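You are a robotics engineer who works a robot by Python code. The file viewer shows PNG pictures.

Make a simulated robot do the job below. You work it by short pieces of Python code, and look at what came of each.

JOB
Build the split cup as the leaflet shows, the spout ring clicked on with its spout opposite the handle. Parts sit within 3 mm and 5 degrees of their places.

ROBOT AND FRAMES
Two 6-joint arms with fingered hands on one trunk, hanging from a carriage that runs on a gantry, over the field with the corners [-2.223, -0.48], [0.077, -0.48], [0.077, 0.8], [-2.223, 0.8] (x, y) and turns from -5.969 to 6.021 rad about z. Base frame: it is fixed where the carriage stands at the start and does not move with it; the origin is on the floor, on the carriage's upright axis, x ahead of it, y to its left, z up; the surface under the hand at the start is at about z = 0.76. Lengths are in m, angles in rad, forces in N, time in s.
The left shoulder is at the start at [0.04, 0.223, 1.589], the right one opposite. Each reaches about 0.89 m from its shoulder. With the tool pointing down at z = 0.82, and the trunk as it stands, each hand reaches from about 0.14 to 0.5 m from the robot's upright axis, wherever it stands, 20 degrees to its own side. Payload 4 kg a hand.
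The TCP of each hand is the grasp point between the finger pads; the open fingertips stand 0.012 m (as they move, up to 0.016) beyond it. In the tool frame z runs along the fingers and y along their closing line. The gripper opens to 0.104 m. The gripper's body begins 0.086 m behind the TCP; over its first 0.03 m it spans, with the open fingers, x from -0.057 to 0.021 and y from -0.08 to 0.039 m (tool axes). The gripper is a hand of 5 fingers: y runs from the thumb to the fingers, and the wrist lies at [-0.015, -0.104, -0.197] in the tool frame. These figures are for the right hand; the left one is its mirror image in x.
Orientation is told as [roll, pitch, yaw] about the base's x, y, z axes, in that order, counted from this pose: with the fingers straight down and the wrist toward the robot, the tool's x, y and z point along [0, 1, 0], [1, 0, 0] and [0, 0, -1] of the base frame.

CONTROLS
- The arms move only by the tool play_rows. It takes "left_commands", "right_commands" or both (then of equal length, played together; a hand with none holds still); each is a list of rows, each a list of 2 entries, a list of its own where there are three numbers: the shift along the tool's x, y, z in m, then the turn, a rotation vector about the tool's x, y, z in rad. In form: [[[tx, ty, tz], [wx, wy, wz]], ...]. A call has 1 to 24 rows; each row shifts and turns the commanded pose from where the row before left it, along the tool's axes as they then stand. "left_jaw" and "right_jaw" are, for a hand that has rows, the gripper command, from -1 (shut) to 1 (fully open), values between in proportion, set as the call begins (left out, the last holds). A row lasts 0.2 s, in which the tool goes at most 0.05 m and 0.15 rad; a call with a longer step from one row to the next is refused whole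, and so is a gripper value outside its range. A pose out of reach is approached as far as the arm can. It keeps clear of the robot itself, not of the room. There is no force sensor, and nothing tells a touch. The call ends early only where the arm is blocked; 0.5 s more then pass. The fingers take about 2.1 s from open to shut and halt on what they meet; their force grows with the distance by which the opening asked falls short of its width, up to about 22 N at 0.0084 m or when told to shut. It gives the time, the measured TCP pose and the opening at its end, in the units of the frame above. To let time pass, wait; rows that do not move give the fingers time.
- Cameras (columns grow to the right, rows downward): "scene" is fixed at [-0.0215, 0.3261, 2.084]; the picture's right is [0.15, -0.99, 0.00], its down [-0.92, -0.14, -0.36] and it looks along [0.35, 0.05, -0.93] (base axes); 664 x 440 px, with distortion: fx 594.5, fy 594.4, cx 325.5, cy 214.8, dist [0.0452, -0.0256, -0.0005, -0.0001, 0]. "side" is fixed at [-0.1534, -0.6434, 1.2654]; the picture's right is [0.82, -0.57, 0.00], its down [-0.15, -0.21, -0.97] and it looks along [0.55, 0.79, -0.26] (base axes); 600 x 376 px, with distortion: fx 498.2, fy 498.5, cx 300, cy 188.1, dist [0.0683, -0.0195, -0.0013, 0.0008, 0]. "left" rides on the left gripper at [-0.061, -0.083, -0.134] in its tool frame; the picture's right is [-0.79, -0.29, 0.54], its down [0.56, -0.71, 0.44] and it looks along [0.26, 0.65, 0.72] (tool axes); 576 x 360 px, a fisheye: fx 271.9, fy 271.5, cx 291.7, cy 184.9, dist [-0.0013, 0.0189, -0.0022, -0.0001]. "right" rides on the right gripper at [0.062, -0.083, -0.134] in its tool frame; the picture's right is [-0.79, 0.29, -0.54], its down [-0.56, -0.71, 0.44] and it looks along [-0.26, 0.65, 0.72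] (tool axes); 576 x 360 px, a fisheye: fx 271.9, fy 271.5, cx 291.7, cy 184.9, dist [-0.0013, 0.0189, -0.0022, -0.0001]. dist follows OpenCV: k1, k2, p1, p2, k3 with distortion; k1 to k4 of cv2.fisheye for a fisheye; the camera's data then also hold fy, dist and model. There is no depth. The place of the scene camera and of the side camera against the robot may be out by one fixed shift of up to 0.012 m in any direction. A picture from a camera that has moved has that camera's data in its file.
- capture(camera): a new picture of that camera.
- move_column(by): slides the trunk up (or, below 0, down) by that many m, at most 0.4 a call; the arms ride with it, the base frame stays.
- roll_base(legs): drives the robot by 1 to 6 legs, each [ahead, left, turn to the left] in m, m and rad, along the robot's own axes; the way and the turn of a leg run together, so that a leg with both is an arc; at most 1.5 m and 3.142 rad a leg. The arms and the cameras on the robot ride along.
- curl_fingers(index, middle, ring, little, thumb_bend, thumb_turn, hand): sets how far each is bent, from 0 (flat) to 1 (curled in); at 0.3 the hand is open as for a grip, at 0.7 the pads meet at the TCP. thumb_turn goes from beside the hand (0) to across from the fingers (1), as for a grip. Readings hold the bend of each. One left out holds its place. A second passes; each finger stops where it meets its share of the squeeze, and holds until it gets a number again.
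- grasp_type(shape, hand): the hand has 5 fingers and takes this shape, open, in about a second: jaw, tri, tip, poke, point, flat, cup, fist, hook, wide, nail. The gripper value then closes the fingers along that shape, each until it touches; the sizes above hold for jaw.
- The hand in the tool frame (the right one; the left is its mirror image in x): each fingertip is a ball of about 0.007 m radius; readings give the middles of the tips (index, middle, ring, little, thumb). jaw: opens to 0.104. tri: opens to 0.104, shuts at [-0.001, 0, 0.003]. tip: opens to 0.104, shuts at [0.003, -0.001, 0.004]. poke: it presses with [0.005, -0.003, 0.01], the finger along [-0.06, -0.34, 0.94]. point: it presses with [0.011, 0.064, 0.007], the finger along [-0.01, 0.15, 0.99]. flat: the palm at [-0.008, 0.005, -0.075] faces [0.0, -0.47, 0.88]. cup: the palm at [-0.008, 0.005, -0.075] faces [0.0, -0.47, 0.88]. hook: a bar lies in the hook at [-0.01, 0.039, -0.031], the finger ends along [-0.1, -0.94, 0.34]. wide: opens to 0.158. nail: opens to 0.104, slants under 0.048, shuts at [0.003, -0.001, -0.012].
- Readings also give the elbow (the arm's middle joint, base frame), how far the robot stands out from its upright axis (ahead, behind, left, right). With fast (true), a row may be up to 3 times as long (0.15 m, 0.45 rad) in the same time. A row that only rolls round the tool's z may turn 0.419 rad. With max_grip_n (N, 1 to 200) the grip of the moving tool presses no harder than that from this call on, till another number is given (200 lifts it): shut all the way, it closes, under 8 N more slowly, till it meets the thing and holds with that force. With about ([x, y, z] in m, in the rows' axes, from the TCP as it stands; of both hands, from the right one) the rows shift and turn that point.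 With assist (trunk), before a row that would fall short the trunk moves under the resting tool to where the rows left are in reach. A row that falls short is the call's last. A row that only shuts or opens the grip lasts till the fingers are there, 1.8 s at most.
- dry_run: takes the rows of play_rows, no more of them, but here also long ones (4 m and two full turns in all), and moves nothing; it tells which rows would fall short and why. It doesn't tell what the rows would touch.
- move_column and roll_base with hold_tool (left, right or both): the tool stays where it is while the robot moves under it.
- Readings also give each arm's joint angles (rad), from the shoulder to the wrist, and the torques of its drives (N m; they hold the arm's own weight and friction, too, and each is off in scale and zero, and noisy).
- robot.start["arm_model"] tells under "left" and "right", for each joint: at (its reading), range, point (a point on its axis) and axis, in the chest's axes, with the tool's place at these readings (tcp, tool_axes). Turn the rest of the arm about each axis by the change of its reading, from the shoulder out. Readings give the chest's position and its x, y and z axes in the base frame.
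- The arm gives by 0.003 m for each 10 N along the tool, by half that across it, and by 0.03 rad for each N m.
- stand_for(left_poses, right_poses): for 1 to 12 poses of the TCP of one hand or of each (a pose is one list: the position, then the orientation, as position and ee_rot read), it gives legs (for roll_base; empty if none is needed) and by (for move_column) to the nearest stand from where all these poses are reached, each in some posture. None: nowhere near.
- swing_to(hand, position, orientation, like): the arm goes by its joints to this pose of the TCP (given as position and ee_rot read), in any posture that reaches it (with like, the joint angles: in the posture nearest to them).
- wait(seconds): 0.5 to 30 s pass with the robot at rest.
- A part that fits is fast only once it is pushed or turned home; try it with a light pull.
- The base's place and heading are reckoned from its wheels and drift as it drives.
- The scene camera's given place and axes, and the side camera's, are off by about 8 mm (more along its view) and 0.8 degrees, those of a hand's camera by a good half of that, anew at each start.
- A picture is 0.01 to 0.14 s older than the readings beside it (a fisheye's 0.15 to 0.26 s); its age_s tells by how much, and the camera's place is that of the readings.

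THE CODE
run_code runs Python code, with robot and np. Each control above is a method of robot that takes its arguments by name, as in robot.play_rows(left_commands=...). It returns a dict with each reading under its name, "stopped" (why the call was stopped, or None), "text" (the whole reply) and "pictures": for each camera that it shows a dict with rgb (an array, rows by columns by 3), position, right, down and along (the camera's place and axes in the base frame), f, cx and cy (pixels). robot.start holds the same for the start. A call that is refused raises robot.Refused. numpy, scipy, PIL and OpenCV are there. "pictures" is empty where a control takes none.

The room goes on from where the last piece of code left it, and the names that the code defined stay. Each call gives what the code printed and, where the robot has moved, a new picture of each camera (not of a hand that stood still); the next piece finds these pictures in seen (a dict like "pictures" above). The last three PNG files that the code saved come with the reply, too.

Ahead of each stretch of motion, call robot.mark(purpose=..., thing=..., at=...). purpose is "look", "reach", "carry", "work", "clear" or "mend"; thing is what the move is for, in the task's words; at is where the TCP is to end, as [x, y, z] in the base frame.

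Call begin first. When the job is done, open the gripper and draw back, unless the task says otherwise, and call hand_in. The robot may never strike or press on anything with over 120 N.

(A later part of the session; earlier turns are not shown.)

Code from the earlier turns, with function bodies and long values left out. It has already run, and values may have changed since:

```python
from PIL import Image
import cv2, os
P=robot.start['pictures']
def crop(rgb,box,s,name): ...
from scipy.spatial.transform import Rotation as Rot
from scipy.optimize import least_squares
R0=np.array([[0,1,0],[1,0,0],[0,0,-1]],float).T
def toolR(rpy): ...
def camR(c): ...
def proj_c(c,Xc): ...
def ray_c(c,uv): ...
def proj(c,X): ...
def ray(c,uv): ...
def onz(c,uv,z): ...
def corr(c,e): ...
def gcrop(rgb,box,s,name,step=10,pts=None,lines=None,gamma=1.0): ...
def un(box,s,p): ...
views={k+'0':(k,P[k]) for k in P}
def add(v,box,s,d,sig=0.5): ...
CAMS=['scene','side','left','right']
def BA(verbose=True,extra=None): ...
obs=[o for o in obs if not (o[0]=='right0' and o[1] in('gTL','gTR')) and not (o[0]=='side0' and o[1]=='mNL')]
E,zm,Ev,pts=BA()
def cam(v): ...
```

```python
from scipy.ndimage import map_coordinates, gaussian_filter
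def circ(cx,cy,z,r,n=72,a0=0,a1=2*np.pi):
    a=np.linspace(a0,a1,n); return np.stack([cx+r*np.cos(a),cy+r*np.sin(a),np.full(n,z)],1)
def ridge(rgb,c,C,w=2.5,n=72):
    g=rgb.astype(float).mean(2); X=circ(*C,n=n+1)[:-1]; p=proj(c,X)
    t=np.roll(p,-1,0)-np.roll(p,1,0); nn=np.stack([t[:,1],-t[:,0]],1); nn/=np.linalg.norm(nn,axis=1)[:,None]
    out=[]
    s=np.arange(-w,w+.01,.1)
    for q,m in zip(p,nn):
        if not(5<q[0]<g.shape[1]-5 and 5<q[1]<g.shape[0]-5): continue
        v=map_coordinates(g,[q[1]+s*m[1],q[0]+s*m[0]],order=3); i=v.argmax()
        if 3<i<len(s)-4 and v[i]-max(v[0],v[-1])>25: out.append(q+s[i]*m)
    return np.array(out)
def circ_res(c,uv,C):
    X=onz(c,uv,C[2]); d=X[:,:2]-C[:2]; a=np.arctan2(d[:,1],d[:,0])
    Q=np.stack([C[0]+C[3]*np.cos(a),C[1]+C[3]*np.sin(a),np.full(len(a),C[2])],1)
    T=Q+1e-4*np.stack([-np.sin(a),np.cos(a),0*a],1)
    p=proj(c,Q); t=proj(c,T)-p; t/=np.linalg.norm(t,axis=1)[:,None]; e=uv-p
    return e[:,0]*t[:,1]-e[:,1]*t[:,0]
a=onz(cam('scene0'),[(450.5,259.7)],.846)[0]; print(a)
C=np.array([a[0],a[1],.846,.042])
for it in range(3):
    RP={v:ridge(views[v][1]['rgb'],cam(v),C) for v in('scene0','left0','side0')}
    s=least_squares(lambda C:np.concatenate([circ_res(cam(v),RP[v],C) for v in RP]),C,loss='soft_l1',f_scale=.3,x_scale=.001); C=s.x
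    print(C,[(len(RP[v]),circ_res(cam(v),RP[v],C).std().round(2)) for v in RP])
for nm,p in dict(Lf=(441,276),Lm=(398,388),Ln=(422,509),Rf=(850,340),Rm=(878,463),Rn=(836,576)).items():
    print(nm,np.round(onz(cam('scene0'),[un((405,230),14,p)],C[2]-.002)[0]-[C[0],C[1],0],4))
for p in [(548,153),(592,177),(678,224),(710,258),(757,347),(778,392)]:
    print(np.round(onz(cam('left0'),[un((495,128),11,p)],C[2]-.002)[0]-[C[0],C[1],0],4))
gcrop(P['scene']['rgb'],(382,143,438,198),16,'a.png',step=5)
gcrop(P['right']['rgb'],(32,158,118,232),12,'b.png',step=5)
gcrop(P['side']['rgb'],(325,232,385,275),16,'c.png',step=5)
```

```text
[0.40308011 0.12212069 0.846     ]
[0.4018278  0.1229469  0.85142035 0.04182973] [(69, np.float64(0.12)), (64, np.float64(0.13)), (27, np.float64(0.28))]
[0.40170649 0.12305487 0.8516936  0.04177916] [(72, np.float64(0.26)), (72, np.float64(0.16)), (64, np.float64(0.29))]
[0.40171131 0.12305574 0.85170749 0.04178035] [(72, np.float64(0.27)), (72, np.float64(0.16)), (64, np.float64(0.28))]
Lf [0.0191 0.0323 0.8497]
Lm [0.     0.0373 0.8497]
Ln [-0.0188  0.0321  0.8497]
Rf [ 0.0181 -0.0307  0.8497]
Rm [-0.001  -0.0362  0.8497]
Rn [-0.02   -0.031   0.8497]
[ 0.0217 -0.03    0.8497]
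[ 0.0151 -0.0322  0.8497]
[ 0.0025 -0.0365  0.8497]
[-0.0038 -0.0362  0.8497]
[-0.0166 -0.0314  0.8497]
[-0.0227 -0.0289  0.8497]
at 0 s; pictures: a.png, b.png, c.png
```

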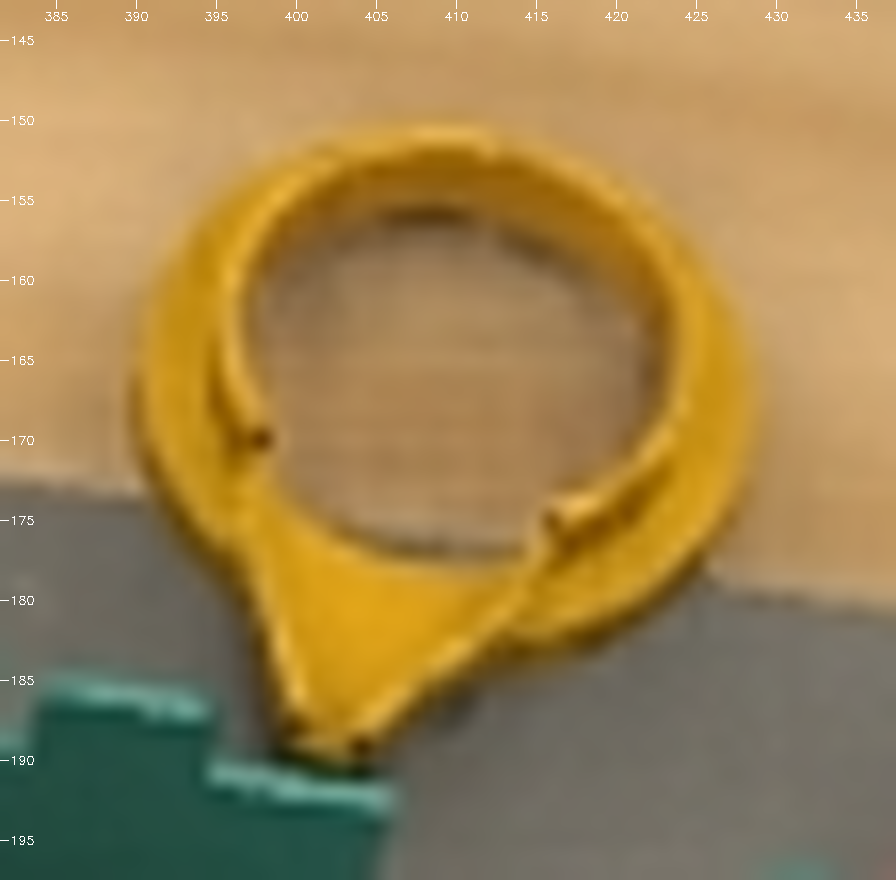

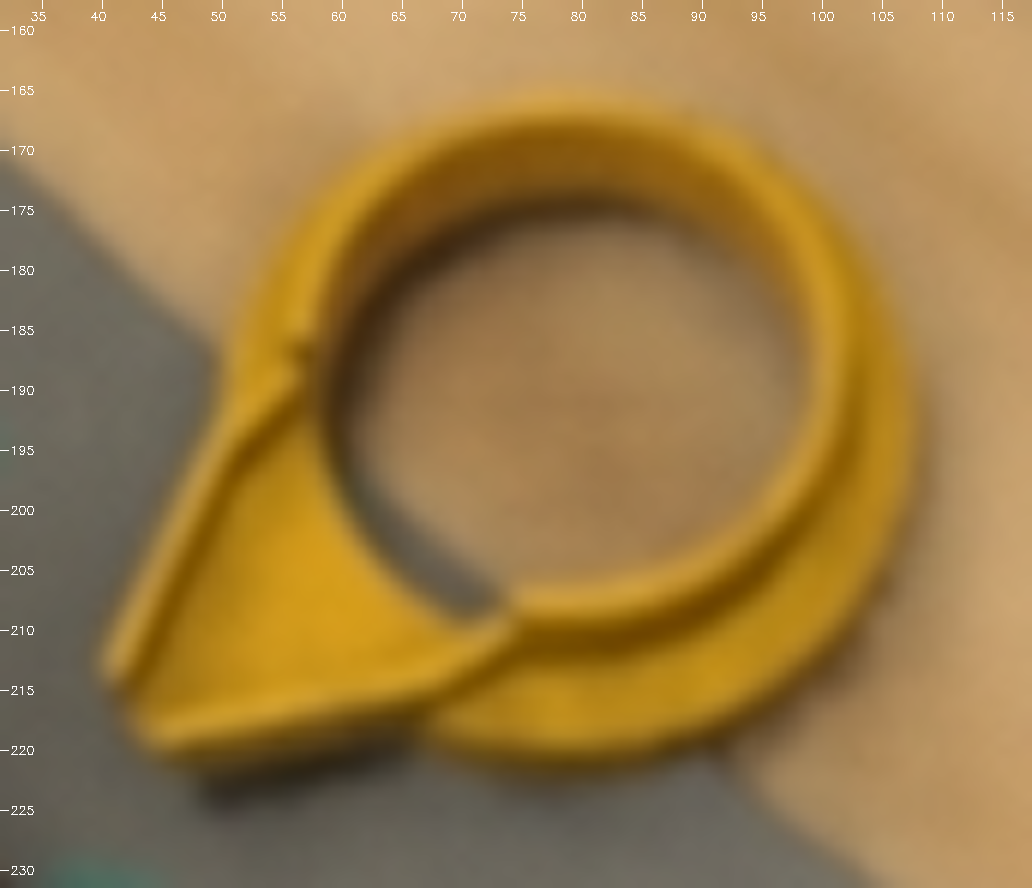

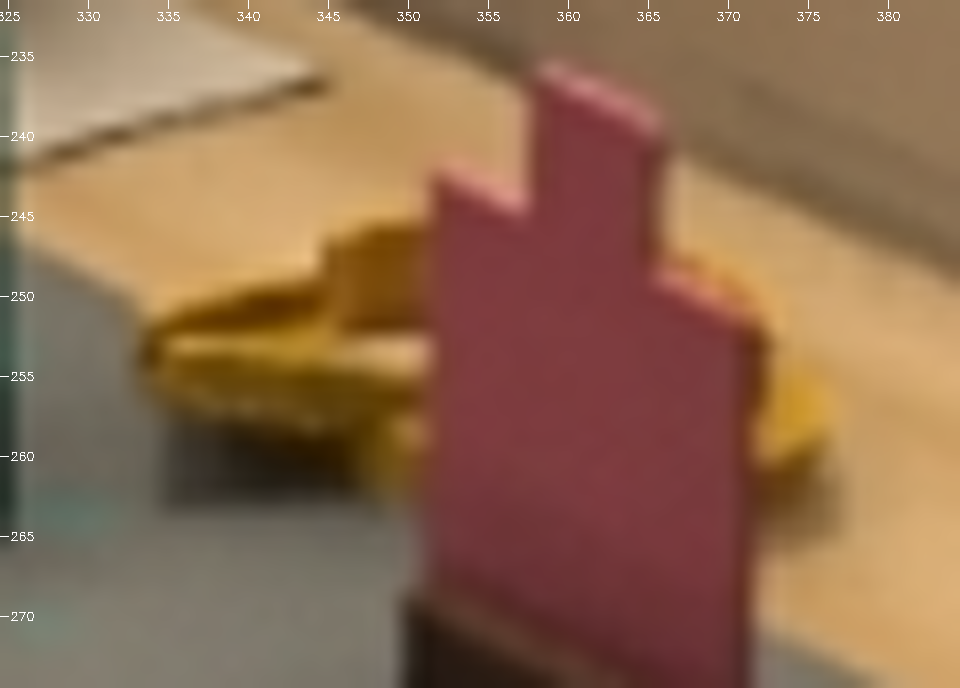

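```python
def tri(L):
    A=np.zeros((3,3));b=np.zeros(3)
    for v,p in L:
        c=cam(v); r=ray(c,p)[0]; M=np.eye(3)-np.outer(r,r); A+=M; b+=M@c['position']
    X=np.linalg.solve(A,b); return X,[round(float(np.linalg.norm(proj(cam(v),X)[0]-p)),1) for v,p in L]
print('leaf TR',tri([('scene0',un((150,55),5,(1026,160))),('side0',un((205,120),5,(656,136))),('left0',(268,76))]))
print('leaf BR',tri([('scene0',un((150,55),5,(968,733))),('side0',un((205,120),5,(425,650))),('left0',un((255,150),7,(820,440)))]))
print('leaf foot',tri([('side0',un((205,120),5,(702,583))),('right0',(54,114))]))
for p in [(700,125),(1000,250),(1270,380)]: print('wall',onz(cam('side0'),[un((215,210),5,p)],0.754))
for p in [(360,122),(450,131),(520,139)]: print('wall',onz(cam('scene0'),[p],0.754))
S=lambda p:un((382,143),16,p); Rr=lambda p:un((32,158),12,p)
print('collar end L',tri([('scene0',S((258,420))),('right0',Rr((300,335))),('side0',un((325,232),16,(330,245)))]))
print('collar end R',tri([('scene0',S((556,505))),('right0',Rr((512,595)))]))
print('spout L',tri([('scene0',S((298,712))),('right0',Rr((112,668)))]))
print('spout R',tri([('scene0',S((365,728))),('right0',Rr((155,737)))]))
def circ3(q,n=72,a0=0,a1=2*np.pi,r=None,dz=0):
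    a=np.linspace(a0,a1,n); r=q[3] if r is None else r
    return np.array(q[:3])+Rot.from_rotvec([q[4],q[5],0]).apply(np.stack([r*np.cos(a),r*np.sin(a),0*a+dz],1))
def cdist(c,uv,X):
    p=proj(c,X); out=[]
    for u in uv:
        i=np.linalg.norm(p-u,axis=1).argmin(); j=min(max(i,1),len(p)-2); t=p[j+1]-p[j-1]; t/=np.linalg.norm(t); e=u-p[i]; out.append(e[0]*t[1]-e[1]*t[0])
    return np.array(out)
col={'scene0':[S(p) for p in[(243,390),(231,310),(250,235),(290,180),(360,143),(440,133),(530,153),(610,200),(665,265),(686,340),(670,430),(620,482),(575,505)]],
 'right0':[Rr(p) for p in[(305,305),(330,225),(385,160),(470,115),(560,102),(660,118),(750,175),(810,260),(830,360),(815,450),(760,530),(680,580),(590,600)]],
 'left0':[un((370,70),5,p) for p in[(125,338),(95,318),(87,290),(105,250),(140,222),(185,210),(222,220),(246,250),(249,280)]]}
s=least_squares(lambda q:np.concatenate([cdist(cam(v),col[v],circ3(q,720)) for v in col]),[.655,.22,.785,.035,0,0],x_scale=[.001]*4+[.02]*2,diff_step=None); print('collar top',s.x,s.fun.std()); qcol=s.x
fl={'scene0':[S(p) for p in[(140,380),(155,290),(160,460),(205,535),(755,400),(745,300),(735,490),(670,575),(590,625),(530,638)]],
 'right0':[Rr(p) for p in[(225,370),(255,270),(915,400),(900,520),(840,630),(740,710),(620,750),(500,745),(890,290)]]}
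s=least_squares(lambda q:np.concatenate([cdist(cam(v),fl[v],circ3(qcol,720,r=q[0],dz=q[1])) for v in fl]),[.047,-.012],x_scale=.001); print('flange',s.x,s.fun.std())
```

```text
leaf TR (array([0.69408897, 0.37601352, 1.01788   ]), [0.1, 0.4, 0.6])
leaf BR (array([0.54320742, 0.37496224, 0.75669337]), [0.5, 0.1, 0.8])
leaf foot (array([0.73593601, 0.37692741, 0.75257172]), [0.5, 0.7])
wall [[0.76541214 0.366762   0.754     ]]
wall [[0.77268923 0.14460522 0.754     ]]
wall [[ 0.76292244 -0.02428954  0.754     ]]
wall [[0.76671216 0.36252486 0.754     ]]
wall [[0.77367667 0.13420862 0.754     ]]
wall [[ 0.77578372 -0.04001653  0.754     ]]
collar end L (array([0.63384302, 0.25503416, 0.78384134]), [0.2, 0.3, 0.1])
collar end R (array([0.62430808, 0.20956881, 0.78862734]), [0.0, 0.0])
spout L (array([0.58617784, 0.24434034, 0.78723314]), [0.3, 0.5])
spout R (array([0.58360565, 0.23407337, 0.78913781]), [0.0, 0.0])
collar top [0.65415173 0.22709881 0.7828918  0.03506837 0.04170168 0.12583306] 0.40738251756868477
flange [ 0.04729379 -0.01357011] 0.5046644870169593
at 0 s; pictures: none, as the robot has not moved
```

```python
AM=robot.start['arm_model']
def FK(h,q,chest):
    m=AM[h]; R=np.eye(3); t=np.zeros(3); J=[]
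    for i in range(7):
        a=np.array(m['axis'][i]); p=np.array(m['point'][i]); J.append(R@p+t+chest)
        if np.linalg.norm(a)<.5: continue
        Ri=Rot.from_rotvec(a/np.linalg.norm(a)*(q[i]-m['at'][i])).as_matrix()
        t=R@(p-Ri@p)+t; R=R@Ri
    return R@np.array(m['tcp'])+t+chest, R@np.array(m['tool_axes']).T, np.array(J)
def IK(h,p,R,q0,cz):
    chest=np.array([0,0,cz]); id_=[0,1,3,4,5,6]; rg=np.array(AM[h]['range'])[id_]
    def f(x):
        q=np.zeros(7); q[id_]=x; a,b,_=FK(h,q,chest)
        return np.r_[a-p,.2*Rot.from_matrix(b@R.T).as_rotvec()]
    s=least_squares(f,np.clip(np.array(q0)[id_],rg[:,0]+1e-3,rg[:,1]-1e-3),bounds=(rg[:,0],rg[:,1]))
    q=np.zeros(7); q[id_]=s.x; return q,np.linalg.norm(s.fun),FK(h,q,chest)[2]
d2r=np.pi/180
for cz in (1.44,1.39,1.34):
    print('chest',cz)
    q=robot.start['left_joint angles']
    for nm,p,rpy in [('green',(.549,.272,.858),(0,0,0)),('greenup',(.549,.272,.97),(0,0,0)),('cupup',(.402,.123,.97),(0,0,0)),('cup',(.402,.123,.86),(0,0,0)),('far',(.566,.121,.858),(0,0,0)),('near',(.417,.274,.858),(0,0,0)),('ring-40',(.6,.227,.85),(0,0,-40*d2r)),('ring',(.654,.227,.778),(0,0,-75*d2r)),('ring',(.654,.227,.778),(0,0,-95*d2r)),('ring-40',(.5,.18,.9),(0,0,-40*d2r)),('cupR',(.402,.123,.87),(0,0,24*d2r))]:
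        q,e,J=IK('left',np.array(p),toolR(rpy),q,cz); print(' ',nm,np.round(q,2),round(e,4),'elbow',np.round(J[3],2),'wrist',np.round(J[5],2))
    q=robot.start['right_joint angles']
    for nm,p,rpy in [('park',(.55,-.04,.98),(0,0,.2)),('park',(.45,-.08,.95),(0,0,.5))]:
        q,e,J=IK('right',np.array(p),toolR(rpy),q,cz); print(' ',nm,np.round(q,2),round(e,4),'elbow',np.round(J[3],2),'wrist',np.round(J[5],2))
```

```text
chest 1.44
  green [ 0.2   0.    0.    1.29  0.   -0.85 -0.  ] 0.0 elbow [0.14 0.22 1.11] wrist [0.44 0.29 1.06]
  greenup [ 0.2   0.    0.    1.65  0.   -1.21  0.  ] 0.0 elbow [0.14 0.22 1.11] wrist [0.44 0.29 1.17]
  cupup [-0.17 -0.4   0.    2.03 -0.15 -1.24 -0.22] 0.0381 elbow [0.01 0.09 1.12] wrist [0.31 0.19 1.16]
  cup [-0.22 -0.4   0.    1.68 -0.32 -0.81 -0.08] 0.01 elbow [0.   0.09 1.12] wrist [0.3  0.15 1.05]
  far [ 0.27 -0.3   0.    1.11 -0.41 -0.76  0.19] 0.0 elbow [0.16 0.12 1.13] wrist [0.46 0.14 1.06]
  near [-0.19  0.01  0.    1.73  0.01 -0.89  0.  ] 0.0 elbow [0.   0.23 1.1 ] wrist [0.31 0.29 1.06]
  ring-40 [ 0.52  0.05  0.    0.89  0.55 -0.97 -0.93] 0.0 elbow [0.24 0.24 1.16] wrist [0.53 0.31 1.05]
  ring [ 0.79  0.05  0.    0.31  0.76 -0.85 -1.75] 0.0783 elbow [0.31 0.24 1.22] wrist [0.55 0.3  1.02]
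  ring [ 0.82  0.04  0.    0.3   0.68 -0.98 -2.  ] 0.0966 elbow [0.31 0.24 1.23] wrist [0.56 0.3  1.03]
  ring-40 [ 0.97  0.06  0.    0.03  0.81 -1.03 -1.26] 0.1045 elbow [0.34 0.25 1.27] wrist [0.56 0.31 1.05]
  cupR [-0.19 -0.4   0.    1.59 -0.6  -0.82  0.49] 0.0359 elbow [0.01 0.09 1.12] wrist [0.31 0.14 1.06]
  park [ 0.28 -0.28  0.    1.52  2.85  1.19 -3.  ] 0.065 elbow [ 0.16 -0.13  1.13] wrist [ 0.47 -0.05  1.17]
  park [-0.05 -0.24  0.    1.79  2.86  1.09 -3.  ] 0.1383 elbow [ 0.05 -0.14  1.1 ] wrist [ 0.37 -0.09  1.12]
chest 1.39
  green [ 0.19  0.    0.    1.47  0.   -1.02 -0.  ] 0.0 elbow [0.13 0.22 1.06] wrist [0.44 0.29 1.06]
  greenup [ 0.24  0.    0.    1.77  0.   -1.36  0.  ] 0.0 elbow [0.15 0.22 1.06] wrist [0.44 0.29 1.17]
  cupup [-0.11 -0.4   0.    2.16 -0.13 -1.43 -0.22] 0.0472 elbow [0.03 0.09 1.07] wrist [0.32 0.21 1.16]
  cup [-0.21 -0.4   0.    1.85 -0.22 -1.   -0.17] 0.0244 elbow [0.   0.09 1.07] wrist [0.31 0.17 1.05]
  far [ 0.25 -0.33  0.    1.3  -0.39 -0.92  0.11] 0.0 elbow [0.15 0.11 1.08] wrist [0.46 0.14 1.06]
  near [-0.2   0.01  0.    1.89  0.01 -1.05  0.  ] 0.0 elbow [0.   0.23 1.05] wrist [0.31 0.29 1.06]
  ring-40 [ 0.46  0.05  0.    1.14  0.5  -1.13 -0.82] 0.0 elbow [0.22 0.24 1.1 ] wrist [0.53 0.31 1.05]
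  ring [ 0.86  0.06  0.    0.31  0.74 -0.96 -1.7 ] 0.0546 elbow [0.32 0.24 1.19] wrist [0.57 0.31 1.  ]
  ring [ 0.88  0.05  0.    0.3   0.67 -1.1  -1.95] 0.0743 elbow [0.32 0.24 1.19] wrist [0.58 0.31 1.01]
  ring-40 [ 1.06  0.07  0.    0.03  0.74 -1.17 -1.17] 0.124 elbow [0.35 0.25 1.25] wrist [0.59 0.31 1.04]
  cupR [-0.18 -0.4   0.    1.8  -0.43 -1.03  0.31] 0.0522 elbow [0.01 0.09 1.07] wrist [0.32 0.17 1.06]
  park [ 0.32 -0.29  0.    1.63  2.86  1.36 -3.  ] 0.0712 elbow [ 0.17 -0.12  1.09] wrist [ 0.47 -0.06  1.17]
  park [ 0.01 -0.26  0.    1.91  2.86  1.32 -3.  ] 0.1462 elbow [ 0.07 -0.13  1.06] wrist [ 0.38 -0.09  1.13]
chest 1.34
  green [ 0.2   0.    0.    1.62  0.   -1.17  0.  ] 0.0 elbow [0.14 0.22 1.01] wrist [0.44 0.29 1.06]
  greenup [ 0.3   0.    0.    1.86  0.   -1.52  0.  ] 0.0 elbow [0.17 0.22 1.02] wrist [0.44 0.29 1.17]
  cupup [-0.02 -0.4   0.    2.26 -0.13 -1.63 -0.22] 0.0543 elbow [0.06 0.09 1.02] wrist [0.32 0.22 1.16]
  cup [-0.18 -0.4   0.    2.01 -0.16 -1.2  -0.21] 0.0361 elbow [0.01 0.09 1.02] wrist [0.31 0.19 1.05]
  far [ 0.25 -0.37  0.    1.45 -0.39 -1.07  0.05] 0.0 elbow [0.15 0.1  1.04] wrist [0.46 0.14 1.06]
  near [-0.18  0.01  0.    2.04  0.01 -1.21  0.01] 0.0 elbow [0.01 0.23 1.  ] wrist [0.31 0.29 1.06]
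  ring-40 [ 0.45  0.06  0.    1.31  0.48 -1.27 -0.74] 0.0 elbow [0.22 0.24 1.04] wrist [0.53 0.31 1.05]
  ring [ 0.92  0.07  0.    0.31  0.73 -1.08 -1.65] 0.0341 elbow [0.33 0.25 1.16] wrist [0.6  0.32 0.99]
  ring [ 0.94  0.06  0.    0.3   0.67 -1.21 -1.91] 0.0549 elbow [0.34 0.24 1.16] wrist [0.6  0.31 1.  ]
  ring-40 [ 1.14  0.06  0.    0.03  0.69 -1.3  -1.08] 0.1406 elbow [0.37 0.24 1.22] wrist [0.62 0.31 1.04]
  cupR [ 0.88 -0.4   0.    0.03 -0.8  -1.37  1.17] 0.1975 elbow [0.3  0.09 1.16] wrist [0.55 0.01 0.99]
  park [ 0.38 -0.31  0.    1.71  2.86  1.51 -3.  ] 0.0758 elbow [ 0.19 -0.12  1.05] wrist [ 0.48 -0.06  1.18]
  park [ 0.09 -0.28  0.    2.    2.86  1.54 -3.  ] 0.1521 elbow [ 0.1  -0.13  1.01] wrist [ 0.39 -0.09  1.14]
at 0 s; pictures: none, as the robot has not moved
```

```python
def Rz(a): return Rot.from_euler('z',a).as_matrix()
def IKb(h,p,R,q0,b):
    Rb=Rz(b[2]); o=np.array([b[0],b[1],0])
    q,e,J=IK(h,Rb.T@(np.array(p)-o),Rb.T@R,q0,b[3]); return q,e,J@Rb.T+o
rg=np.array(AM['left']['range'])
def margin(q): 
    i=[0,1,3,4,5,6]; return min(np.min(q[i]-rg[i,0]),np.min(rg[i,1]-q[i]))
poses=[('green',(.549,.272,.858),0),('greenup',(.549,.272,.97),0),('cupup',(.383,.123,.975),0),('cup',(.383,.123,.86),0),('far',(.566,.121,.858),0),('farup',(.566,.121,.975),0),('near',(.417,.274,.858),0),('nearup',(.417,.274,.975),0)]
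rposes=[('ring',(.654,.227,.775),-85),('ringup',(.63,.227,.86),-80),('cupRup',(.402,.123,.92),14),('cupR',(.402,.123,.86),14)]
qs=np.array([.2,0,0,1.5,0,-1,0])
for bx,by,hd in [(0,-.12,0),(.05,-.12,0),(0,0,-20),(0.05,0,-20),(0.05,-.05,-15),(0.0,-.05,-15),(0.03,-.08,-10),(0.03,-0.03,-25)]:
    for cz in (1.46,1.40,1.36):
        b=(bx,by,hd*d2r,cz); o=[]
        for nm,p,yw in poses+rposes:
            q,e,J=IKb('left',p,toolR((0,0,yw*d2r)),qs,b); o.append('%s:%.2f'%(nm,margin(q)) if e<1e-3 else nm+':X')
        print((bx,by,hd,cz),' '.join(o))
```

```text
(0, -0.12, 0, 1.46) green:0.64 greenup:0.72 cupup:0.27 cup:0.32 far:0.34 farup:0.32 near:0.74 nearup:0.55 ring:X ringup:X cupRup:0.22 cupR:0.25
(0, -0.12, 0, 1.4) green:0.68 greenup:0.76 cupup:0.24 cup:0.29 far:0.33 farup:0.31 near:0.72 nearup:0.39 ring:X ringup:X cupRup:0.17 cupR:0.22
(0, -0.12, 0, 1.36) green:0.71 greenup:0.65 cupup:0.16 cup:0.28 far:0.33 farup:0.31 near:0.60 nearup:0.30 ring:X ringup:X cupRup:0.14 cupR:0.19
(0.05, -0.12, 0, 1.46) green:0.68 greenup:0.78 cupup:0.25 cup:0.31 far:0.33 farup:0.31 near:0.78 nearup:0.44 ring:X ringup:X cupRup:0.19 cupR:0.24
(0.05, -0.12, 0, 1.4) green:0.73 greenup:0.65 cupup:0.12 cup:0.28 far:0.32 farup:0.30 near:0.61 nearup:0.28 ring:X ringup:X cupRup:0.13 cupR:0.19
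(0.05, -0.12, 0, 1.36) green:0.76 greenup:0.56 cupup:0.03 cup:0.26 far:0.31 farup:0.29 near:0.49 nearup:X ring:X ringup:0.47 cupRup:0.09 cupR:0.15
(0, 0, -20, 1.46) green:0.75 greenup:0.65 cupup:0.08 cup:0.21 far:0.41 farup:0.41 near:0.62 nearup:0.34 ring:X ringup:0.37 cupRup:0.12 cupR:0.18
(0, 0, -20, 1.4) green:0.81 greenup:0.48 cupup:0.00 cup:0.15 far:0.41 farup:0.41 near:0.52 nearup:0.17 ring:X ringup:0.64 cupRup:0.04 cupR:0.12
(0, 0, -20, 1.36) green:0.68 greenup:0.38 cupup:X cup:0.10 far:0.41 farup:0.41 near:0.39 nearup:X ring:X ringup:0.58 cupRup:X cupR:0.07
(0.05, 0, -20, 1.46) green:0.75 greenup:0.51 cupup:X cup:0.14 far:0.36 farup:0.34 near:0.49 nearup:0.27 ring:X ringup:0.75 cupRup:0.02 cupR:0.12
(0.05, 0, -20, 1.4) green:0.68 greenup:0.34 cupup:X cup:0.05 far:0.35 farup:0.33 near:0.41 nearup:0.11 ring:X ringup:0.67 cupRup:X cupR:0.02
(0.05, 0, -20, 1.36) green:0.55 greenup:0.25 cupup:X cup:X far:0.35 farup:0.32 near:0.33 nearup:X ring:0.67 ringup:0.63 cupRup:X cupR:X
(0.05, -0.05, -15, 1.46) green:0.79 greenup:0.58 cupup:0.13 cup:0.25 far:0.41 farup:0.41 near:0.53 nearup:0.31 ring:X ringup:0.70 cupRup:0.14 cupR:0.21
(0.05, -0.05, -15, 1.4) green:0.74 greenup:0.42 cupup:0.05 cup:0.19 far:0.41 farup:0.41 near:0.43 nearup:X ring:X ringup:0.60 cupRup:0.05 cupR:0.14
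(0.05, -0.05, -15, 1.36) green:0.62 greenup:0.32 cupup:X cup:0.15 far:0.41 farup:0.38 near:0.35 nearup:X ring:0.32 ringup:0.54 cupRup:X cupR:0.08
(0.0, -0.05, -15, 1.46) green:0.78 greenup:0.72 cupup:0.23 cup:0.30 far:0.44 farup:0.45 near:0.67 nearup:0.40 ring:X ringup:X cupRup:0.21 cupR:0.26
(0.0, -0.05, -15, 1.4) green:0.86 greenup:0.56 cupup:0.14 cup:0.27 far:0.44 farup:0.45 near:0.57 nearup:X ring:X ringup:0.62 cupRup:0.16 cupR:0.21
(0.0, -0.05, -15, 1.36) green:0.76 greenup:0.47 cupup:0.04 cup:0.24 far:0.44 farup:0.46 near:0.45 nearup:X ring:X ringup:0.53 cupRup:0.12 cupR:0.18
(0.03, -0.08, -10, 1.46) green:0.76 greenup:0.71 cupup:0.25 cup:0.31 far:0.41 farup:0.41 near:0.67 nearup:0.39 ring:X ringup:X cupRup:0.21 cupR:0.25
(0.03, -0.08, -10, 1.4) green:0.84 greenup:0.55 cupup:0.10 cup:0.28 far:0.41 farup:0.41 near:0.57 nearup:X ring:X ringup:0.57 cupRup:0.15 cupR:0.21
(0.03, -0.08, -10, 1.36) green:0.74 greenup:0.45 cupup:X cup:0.26 far:0.41 farup:0.41 near:0.44 nearup:X ring:X ringup:0.48 cupRup:0.11 cupR:0.17
(0.03, -0.03, -25, 1.46) green:0.77 greenup:0.56 cupup:0.22 cup:0.32 far:0.54 farup:0.57 near:0.40 nearup:0.03 ring:X ringup:0.79 cupRup:0.24 cupR:0.29
(0.03, -0.03, -25, 1.4) green:0.66 greenup:X cupup:0.03 cup:0.28 far:0.56 farup:0.41 near:0.26 nearup:X ring:X ringup:0.75 cupRup:0.18 cupR:0.24
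(0.03, -0.03, -25, 1.36) green:0.59 greenup:X cupup:X cup:0.25 far:0.59 farup:0.32 near:0.13 nearup:X ring:0.69 ringup:0.75 cupRup:0.13 cupR:0.20
at 0 s; pictures: none, as the robot has not moved
```

```python
def cond(h,q):
    p,R,J=FK(h,q,np.zeros(3)); M=[]
    for i in [0,1,3,4,5,6]:
        q2=q.copy(); q2[i]+=1e-4; a,b,_=FK(h,q2,np.zeros(3)); M.append(np.r_[(a-p),.2*Rot.from_matrix(b@R.T).as_rotvec()]/1e-4)
    return np.linalg.svd(np.array(M))[1][-1]
for bx,by,hd in [(0.02,-.03,-22),(0.01,-.02,-25),(0.02,-.05,-20),(0.0,-.03,-28)]:
    for cz in (1.49,1.46,1.35):
        b=(bx,by,hd*d2r,cz); o=[]
        for nm,p,yw in (poses if cz>1.4 else [])+rposes:
            q,e,J=IKb('left',p,toolR((0,0,yw*d2r)),qs,b); o.append('%s:%.2f/%.0f'%(nm,margin(q),cond('left',q)*1000) if e<1e-3 else nm+':X')
            if nm=='nearup': o.append(str(np.round(q,2))+str(np.round(J[3],2)))
        print((bx,by,hd,cz),' '.join(o))
```

```text
(0.02, -0.03, -22, 1.49) green:0.82/64 greenup:0.69/87 cupup:0.24/83 cup:0.31/56 far:0.49/70 farup:0.52/95 near:0.55/52 nearup:0.31/55 [-0.84  0.68  0.    2.07 -0.15 -0.74  1.1 ][0.05 0.43 1.29] ring:X ringup:X cupRup:0.24/73 cupR:0.29/60
(0.02, -0.03, -22, 1.46) green:0.86/72 greenup:0.59/74 cupup:0.22/78 cup:0.30/66 far:0.49/79 farup:0.53/95 near:0.49/60 nearup:0.21/34 [-0.94  0.84  0.    2.15 -0.19 -0.78  1.3 ][0.08 0.46 1.3 ] ring:X ringup:0.73/36 cupRup:0.22/78 cupR:0.26/67
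(0.02, -0.03, -22, 1.35) ring:0.49/15 ringup:0.64/71 cupRup:0.09/69 cupR:0.16/80
(0.01, -0.02, -25, 1.49) green:0.84/62 greenup:0.69/82 cupup:0.27/82 cup:0.33/56 far:0.52/70 farup:0.56/96 near:0.52/50 nearup:0.27/52 [-0.88  0.7   0.    2.06 -0.2  -0.74  1.21][0.07 0.44 1.3 ] ring:X ringup:X cupRup:0.27/75 cupR:0.30/62
(0.01, -0.02, -25, 1.46) green:0.84/71 greenup:0.59/68 cupup:0.24/79 cup:0.32/66 far:0.53/79 farup:0.58/94 near:0.46/58 nearup:0.16/30 [-0.99  0.89  0.    2.15 -0.25 -0.78  1.45][0.11 0.48 1.32] ring:X ringup:0.75/37 cupRup:0.24/79 cupR:0.29/68
(0.01, -0.02, -25, 1.35) ring:0.53/18 ringup:0.69/69 cupRup:0.14/69 cupR:0.20/80
(0.02, -0.05, -20, 1.49) green:0.83/63 greenup:0.71/87 cupup:0.30/84 cup:0.35/58 far:0.50/70 farup:0.54/96 near:0.56/53 nearup:0.32/52 [-0.84  0.73  0.    2.04 -0.12 -0.7   1.1 ][0.05 0.42 1.3 ] ring:X ringup:X cupRup:0.28/75 cupR:0.32/60
(0.02, -0.05, -20, 1.46) green:0.87/71 greenup:0.62/76 cupup:0.25/78 cup:0.34/69 far:0.51/80 farup:0.55/95 near:0.51/61 nearup:0.20/29 [-0.95  0.92  0.    2.12 -0.18 -0.73  1.35][0.09 0.46 1.31] ring:X ringup:0.54/19 cupRup:0.26/80 cupR:0.30/68
(0.02, -0.05, -20, 1.35) ring:X ringup:0.59/68 cupRup:0.16/69 cupR:0.22/81
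(0.0, -0.03, -28, 1.49) green:0.84/58 greenup:0.62/70 cupup:0.35/83 cup:0.40/57 far:0.59/70 farup:0.68/96 near:0.48/43 nearup:0.16/38 [-1.    0.85  0.    2.02 -0.31 -0.68  1.52][0.11 0.46 1.34] ring:X ringup:X cupRup:0.36/77 cupR:0.38/64
(0.0, -0.03, -28, 1.46) green:0.78/65 greenup:0.53/52 cupup:0.25/78 cup:0.40/66 far:0.61/80 farup:0.62/92 near:0.41/50 nearup:X [-1.15  1.1   0.    2.09 -0.41 -0.76  1.86][0.17 0.48 1.37] ring:X ringup:0.68/30 cupRup:0.35/81 cupR:0.37/71
(0.0, -0.03, -28, 1.35) ring:0.34/0 ringup:0.75/63 cupRup:0.15/68 cupR:0.33/81
at 0 s; pictures: none, as the robot has not moved
```

```python
robot.mark(purpose='reach',thing='green divider',at=[0.549,0.272,0.858])
r=robot.grasp_type(shape='tri',hand='left'); print(r['left_fingertips'],r['left_bend'],r['left_width'])
r=robot.roll_base(legs=[[0.03,-0.02,-0.384]]); print(r['stopped'],r['left_position'],r['left_ee_rot'],r['robot x, y, heading'])
r=robot.move_column(by=-0.10); print(r['text'])
last=r
```

```text
[[-0.0105, 0.0587, 0.0035], [0.0092, 0.0588, 0.0042], [0.0266, -0.0074, -0.0497], [0.0413, -0.0094, -0.0554], [-0.0002, -0.0586, 0.0011]] [0.3, 0.3, 0.92, 0.92, 0.3, 0.98] 0.1038
None [0.5452, 0.1973, 1.0752] [0.001, 0.002, -0.386] [0.0247, -0.0225, -0.389]
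time_s: 4.3
left_position: [0.5458, 0.1985, 0.9756]
left_ee_rot: [0.001, 0.0, -0.386]
left_width: 0.1038
left_shape: tri
left_bend: [0.3, 0.3, 0.95, 0.96, 0.3, 0.98]
left_fingertips: [[-0.0105, 0.0587, 0.0035], [0.0092, 0.0588, 0.0042], [0.0261, -0.0067, -0.0553], [0.0418, -0.0101, -0.0618], [0.0004, -0.06, 0.0022]]
left_joint angles: [-0.316, 0.522, 0.0, 1.913, 0.368, -0.918, 0.211]
left_joint torques: [6.96, 5.92, 0.12, 8.17, -0.93, 0.67, -0.05]
left_elbow: [0.1533, 0.3461, 1.1975]
right_position: [0.6051, -0.255, 0.9408]
right_ee_rot: [0.0, 0.0, -0.386]
right_width: 0.1036
right_shape: jaw
right_bend: [0.3, 0.3, 0.3, 0.3, 0.3, 0.98]
right_fingertips: [[0.0107, 0.0586, 0.0025], [-0.0104, 0.0586, 0.0035], [-0.0309, 0.059, -0.0003], [-0.0548, 0.0552, -0.0177], [-0.0002, -0.0585, 0.0023]]
right_joint angles: [0.532, -0.272, 0.0, 0.88, 2.761, 0.799, -2.901]
right_joint torques: [10.86, -7.59, -0.18, 5.83, 0.62, -0.97, 0.02]
right_elbow: [0.1931, -0.2357, 1.2181]
trunk travel left (down, up): [-0.662, 0.138]
robot x, y, heading: [0.0247, -0.0225, -0.389]
stands out: [0.699, 0.094, 0.465, 0.291]
chest position: [0.0249, -0.0254, 1.489]
chest axes: [[0.9267, -0.3759, 0.0001], [0.3759, 0.9267, 0.0], [-0.0001, 0.0001, 1.0]]
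at 4 s; pictures: scene, right, left, side
```

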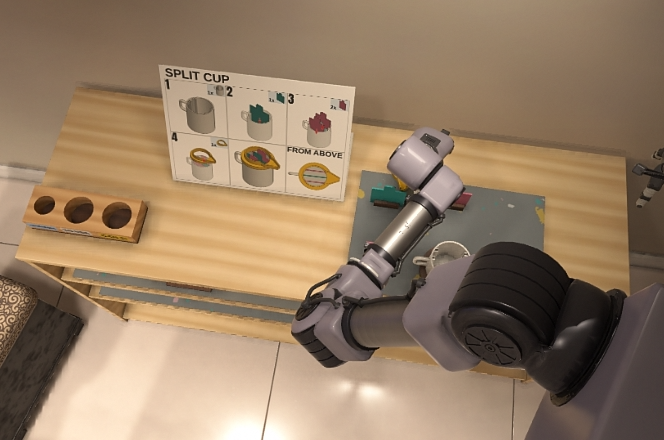

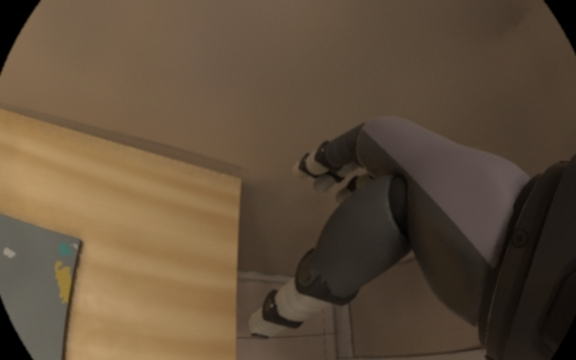

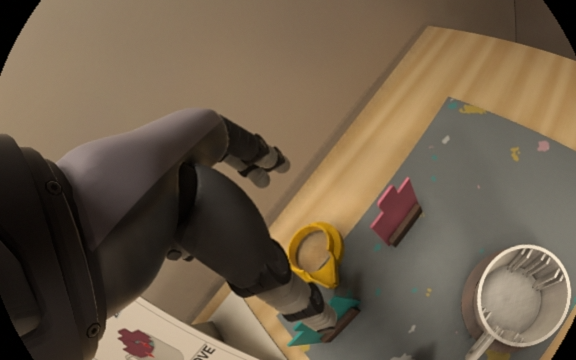

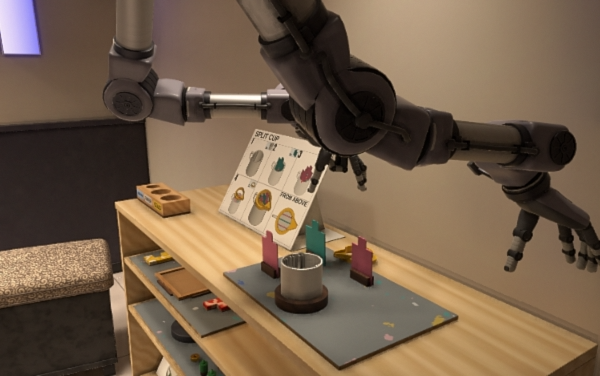

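```python
print(seen['scene']['position'],seen['side']['position'])
POSE={'left0':(np.array(robot.start['left_position']),toolR(robot.start['left_ee_rot']))}
def keep(v,pic,r,k='left'):
    views[v]=(k,pic)
    if k=='left': POSE[v]=(np.array(r['left_position']),toolR(r['left_ee_rot']))
keep('left1',seen['left'],last); keep('right1',seen['right'],last,'right')
def ortho(v,x0,x1,y0,y1,z,res,c=None):
    c=c or cam(v); xs=np.arange(x1,x0,-res); ys=np.arange(y1,y0,-res)
    Xg,Yg=np.meshgrid(xs,ys,indexing='ij'); X=np.stack([Xg.ravel(),Yg.ravel(),np.full(Xg.size,z)],1)
    p=proj(c,X).reshape(Xg.shape+(2,)).astype(np.float32)
    return cv2.remap(views[v][1]['rgb'],p[...,0],p[...,1],cv2.INTER_CUBIC),xs,ys
Image.fromarray(np.vstack([ortho(v,.32,.72,-.11,.36,zm,.0006)[0] for v in('left0','left1')])).save('a.png')
gcrop(seen['left']['rgb'],(455,230,576,360),8,'b.png')
gcrop(seen['left']['rgb'],(275,165,440,360),5,'c.png')
```

```text
[-0.0215  0.3261  2.084 ] [-0.1534 -0.6434  1.2654]
at 4 s; pictures: a.png, b.png, c.png
```

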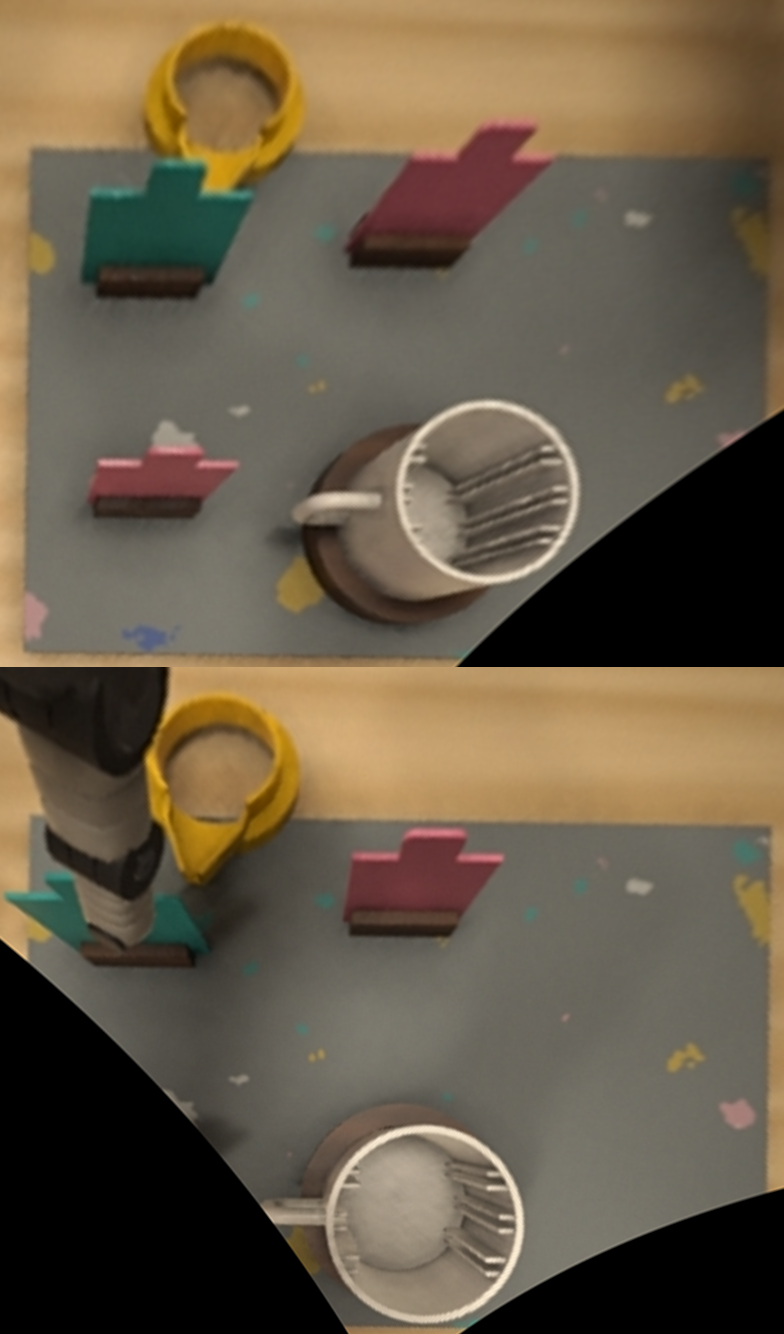

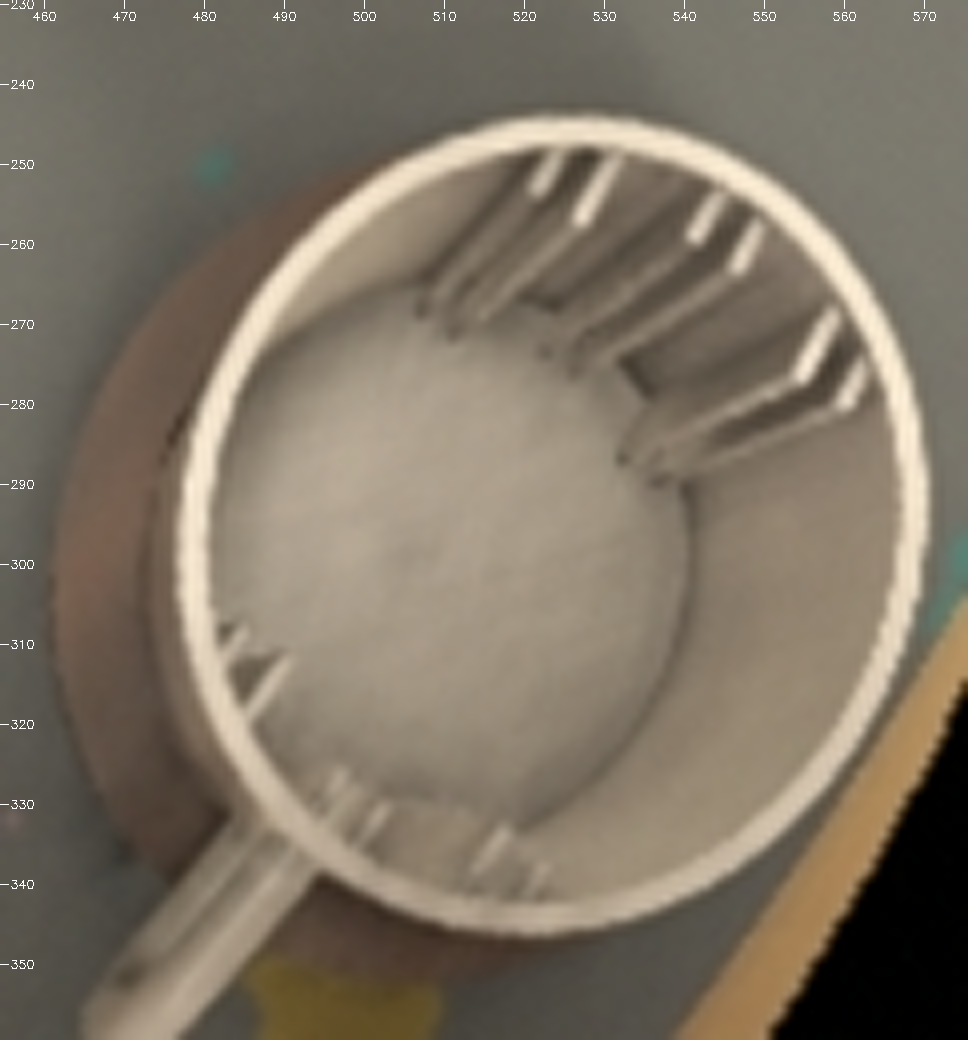

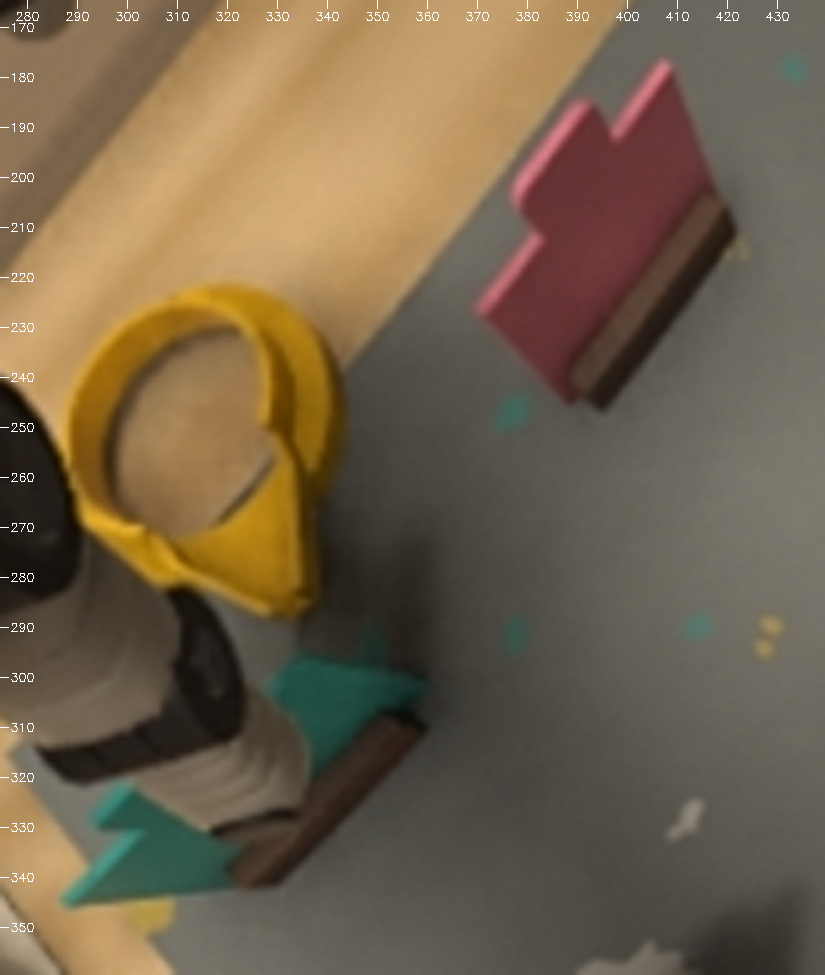

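```python
SPOT={'m1':('t',.009),'m2':('t',.008),'m3':('t',.009),'m4':('t',.008),'m5':('y',.009),'m6':('w',.009),'m7':('t',.008),'m8':('t',.008),'m9':('p',.006),'m10':('p',.007),'m11':('w',.012),'m12':('y',.016),'m13':('p',.015),'m14':('b',.022)}
DIRS={'t':[-1,.45,.55],'y':[.6,.4,-1],'w':[.58,.58,.58],'p':[1,0,.2],'b':[-.5,-.4,.9]}
def spot(v,n,off=(0,0),c=None):
    c=c or cam(v); kind,rad=SPOT[n]; ctr=pts[n][:2]+off
    pp=proj(c,np.r_[ctr,zm])[0]; H,W=views[v][1]['rgb'].shape[:2]
    if not(8<pp[0]<W-8 and 8<pp[1]<H-8): return None
    for it in range(3):
        im,xs,ys=ortho(v,ctr[0]-rad*1.4,ctr[0]+rad*1.4,ctr[1]-rad*1.4,ctr[1]+rad*1.4,zm,rad/25,c)
        Xg,Yg=np.meshgrid(xs-ctr[0],ys-ctr[1],indexing='ij'); rr=np.hypot(Xg,Yg); ring=(rr>rad*1.05)&(rr<rad*1.35)
        im=im.astype(float); A=np.stack([np.ones_like(Xg),Xg,Yg],-1)
        co=np.linalg.lstsq(A[ring],im[ring],rcond=None)[0]; bg=A@co
        if (im-bg)[ring].std()>4.5 or abs(co[0,0]-co[0,1])>12 or co[0].mean()<35: return None
        d=np.array(DIRS[kind]); s=(im-bg)@d/np.linalg.norm(d); s[rr>rad*1.05]=0
        if s.max()<9: return None
        w=np.clip(s-.3*s.max(),0,None); ctr=ctr+np.array([(w*Xg).sum(),(w*Yg).sum()])/w.sum()
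    return proj(c,np.r_[ctr,zm])[0]
def autospots(v,sig=.25):
    global obs
    got=[]
    for n in SPOT:
        p=spot(v,n)
        if p is not None:
            obs=[o for o in obs if not(o[0]==v and o[1]==n)]; obs.append((v,n,p,sig)); got.append(n)
    return got
for v in views: print(v,autospots(v))
def rimpts(v,C,w=None):
    c=cam(v); g=views[v][1]['rgb'].astype(float).mean(2); n=90; X=circ(*C,n=n+1)[:-1]; out=[]
    s=np.arange(-.0045,.00451,.0001)
    for x in X:
        d=x-np.r_[C[:2],C[2]]; d/=np.linalg.norm(d); L=x+s[:,None]*d; p=proj(c,L)
        if p[:,0].min()<3 or p[:,0].max()>g.shape[1]-3 or p[:,1].min()<3 or p[:,1].max()>g.shape[0]-3: continue
        val=map_coordinates(g,[p[:,1],p[:,0]],order=3); i=val.argmax(); pk=val[i]
        if i<10 or i>len(s)-10: continue
        a=val[:i].min(); b=val[i:].min()
        if pk-max(a,b)<30 or pk<150: continue
        l=np.where(val[:i]<(pk+a)/2)[0][-1]; h=i+np.where(val[i:]<(pk+b)/2)[0][0]
        if (h-l)*.0001>.0042: continue
        out.append(proj(c,x+d*(s[l]+s[h])/2)[0])
    return np.array(out)
RP['left0']=rimpts('left0',C); RP['left1']=rimpts('left1',C); print({v:len(RP[v]) for v in RP})
add('left1',(275,165),5,dict(fL=(479,310),fR=(667,62),fTL=(515,192),fTR=(586,102),gL=(66,902),gTL=(95,820)),sig=.7)
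def planar(c,T):
    c=dict(c); Rt=Rz(T[2]); o=np.array([.45,.15,0]); c['position']=Rt@(c['position']-o)+o+[T[0],T[1],0]
    for k in('right','down','along'): c[k]=Rt@c[k]
    return c
GROUP={v:0 for v in ('scene0','side0','left0','right0')}; CURG=1
Tg={0:np.zeros(3)}
def mkcam(v,E,Ev,Tg):
    k,c=views[v]; c=corr(c,E[k]+Ev.get(v,0)); g=0 if k in('scene','side') else GROUP.get(v,CURG)
    return planar(c,Tg[g]) if g!=CURG else c
def cam(v): return mkcam(v,E,Ev,Tg)
def BA(verbose=True):
    global E,zm,Ev,pts,C,Tg
    cnt={}
    for o in obs: cnt[o[1]]=cnt.get(o[1],0)+1
    names=sorted(n for n in cnt if cnt[n]>=2); O=[o for o in obs if o[1] in names]
    X0=[pts[n] if n in pts else tri([(o[0],o[2]) for o in O if o[1]==n])[0] for n in names]
    hv=[v for v in views if views[v][0] in('left','right') and (any(o[0]==v for o in O) or v in RP)]
    gs=sorted(Tg); n0=29+3*len(gs)
    x0=np.r_[np.concatenate([E[k] for k in CAMS]),zm,C,np.concatenate([Tg[g] for g in gs]),np.concatenate([Ev.get(v,np.zeros(6)) for v in hv]),np.ravel(X0)]
    idx={n:i for i,n in enumerate(names)}
    byv={v:[o for o in O if o[0]==v] for v in views}
    pre={v:([idx[o[1]] for o in L],np.array([o[2] for o in L]),np.array([o[3] for o in L])[:,None]) for v,L in byv.items() if L}
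    mi=[idx[n] for n in names if n[0]=='m']
    def unpack(x):
        return {k:x[6*i:6*i+6] for i,k in enumerate(CAMS)},x[24],x[25:29],{g:x[29+3*i:32+3*i] for i,g in enumerate(gs)},{v:x[n0+6*i:n0+6+6*i] for i,v in enumerate(hv)},x[n0+6*len(hv):].reshape(-1,3)
    cache={}
    def f(x):
        E,zm,C,Tg,Ev,X=unpack(x); r=[]
        for v in views:
            if v not in pre and v not in RP: continue
            key=(v,(E[views[v][0]]+Ev.get(v,0)).tobytes(),x[29:n0].tobytes())
            if key not in cache: cache[key]=mkcam(v,E,Ev,Tg)
            c=cache[key]
            if v in pre: r.append(((proj(c,X[pre[v][0]])-pre[v][1])/pre[v][2]).ravel())
            if v in RP and len(RP[v]):
                k2=key+(C.tobytes(),)
                if k2 not in cache: cache[k2]=circ_res(c,RP[v],C)/.5
                r.append(cache[k2])
        for k in CAMS: r.append(E[k]/(np.array([.007,.007,.009,.009,.009,.009]) if k in('scene','side') else np.array([.0025,.0025,.0035,.005,.005,.005])))
        for v in hv: r.append(Ev[v]/np.array([.0004]*3+[.0015]*3))
        for g in gs: r.append(Tg[g]/[.003,.003,.005])
        r.append((X[mi,2]-zm)/.0002)
        if len(cache)>20000: cache.clear()
        return np.concatenate(r)
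    s=least_squares(f,x0,loss='soft_l1',f_scale=1.5,x_scale=0.001,max_nfev=25)
    E,zm,C,Tg,Ev,X=unpack(s.x); pts={n:X[i] for n,i in idx.items()}
    if verbose:
        print('cost %.1f n %d zmat %.4f'%(s.cost,len(s.fun),zm),'cup',np.round(C,4),'T',{g:np.round(Tg[g]*1000,1) for g in Tg})
        for k in CAMS: print(k,np.round(E[k]*1000,1))
        for v,L in byv.items():
            if not L: continue
            c=cam(v); e=[(o[1],float(np.linalg.norm(proj(c,pts[o[1]])[0]-o[2]))) for o in L]
            print(v,'rms',round(float(np.sqrt(np.mean([q[1]**2 for q in e]))),2),[(a,round(b,1)) for a,b in e if b>.9],np.round(Ev[v]*1000,1) if v in Ev else '',circ_res(c,RP[v],C).std().round(2) if v in RP and len(RP[v]) else '')
import time; t=time.time(); BA(); print(time.time()-t)
for n,p in pts.items():
    if n[0]!='m' or n[1] in 'FN': print(n,np.round(p,4))
```

```text
scene0 ['m1', 'm2', 'm3', 'm4', 'm5', 'm6', 'm7', 'm8', 'm9', 'm10', 'm11', 'm12']
right0 ['m1', 'm2', 'm4', 'm5', 'm6', 'm7', 'm8', 'm9', 'm10', 'm11']
left0 ['m2', 'm3', 'm4', 'm5', 'm6', 'm7', 'm8', 'm9', 'm10', 'm11', 'm12']
side0 ['m2', 'm7', 'm8', 'm9', 'm10', 'm11', 'm12']
left1 ['m2', 'm3', 'm4', 'm5', 'm6', 'm7', 'm8', 'm9', 'm10', 'm11', 'm12']
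right1 []
{'scene0': 72, 'left0': 84, 'side0': 64, 'left1': 86}
cost 48.7 n 606 zmat 0.7635 cup [0.4019 0.1231 0.854  0.0416] T {0: array([-0.8, -0.7, -0.7])}
scene [ 5.2 -4.4  7.8 14.  -6.1  4. ]
side [ 9.1 -2.4 -4.  -7.1  8.5 -1.5]
left [ 3.3  2.2 -2.6  0.3  2.1  0.1]
right [-1.  -4.2 -1.6  0.2  7.3  4.6]
scene0 rms 0.33 []  0.25
right0 rms 0.25 [] [-0.  -0.1 -0.   0.   0.5  0.4] 
left0 rms 0.35 [] [ 0.  -0.  -0.1  0.2  0.7 -0.3] 0.08
side0 rms 0.42 [('fTL', 0.9)]  0.21
left1 rms 0.21 [] [ 0.1  0.1  0.1 -0.2 -0.5  0.3] 0.1
0.9711101055145264
fL [0.5671 0.1541 0.8465]
fR [0.5653 0.0861 0.848 ]
fTL [0.5663 0.132  0.8676]
fTR [0.5657 0.1091 0.8685]
gL [0.5484 0.3099 0.8477]
gR [0.5483 0.2319 0.8471]
gTL [0.5482 0.2824 0.8684]
gTR [0.5475 0.2599 0.869 ]
mFL [0.6299 0.3388 0.7635]
mFR [ 0.6237 -0.1017  0.7635]
mNL [0.3302 0.3435 0.7635]
mNR [ 0.3233 -0.0968  0.7634]
nL [0.4175 0.3075 0.8482]
nR [0.4171 0.2393 0.8479]
nTL [0.4183 0.2846 0.8677]
nTR [0.4169 0.262  0.869 ]
at 4 s; pictures: none, as the robot has not moved
```

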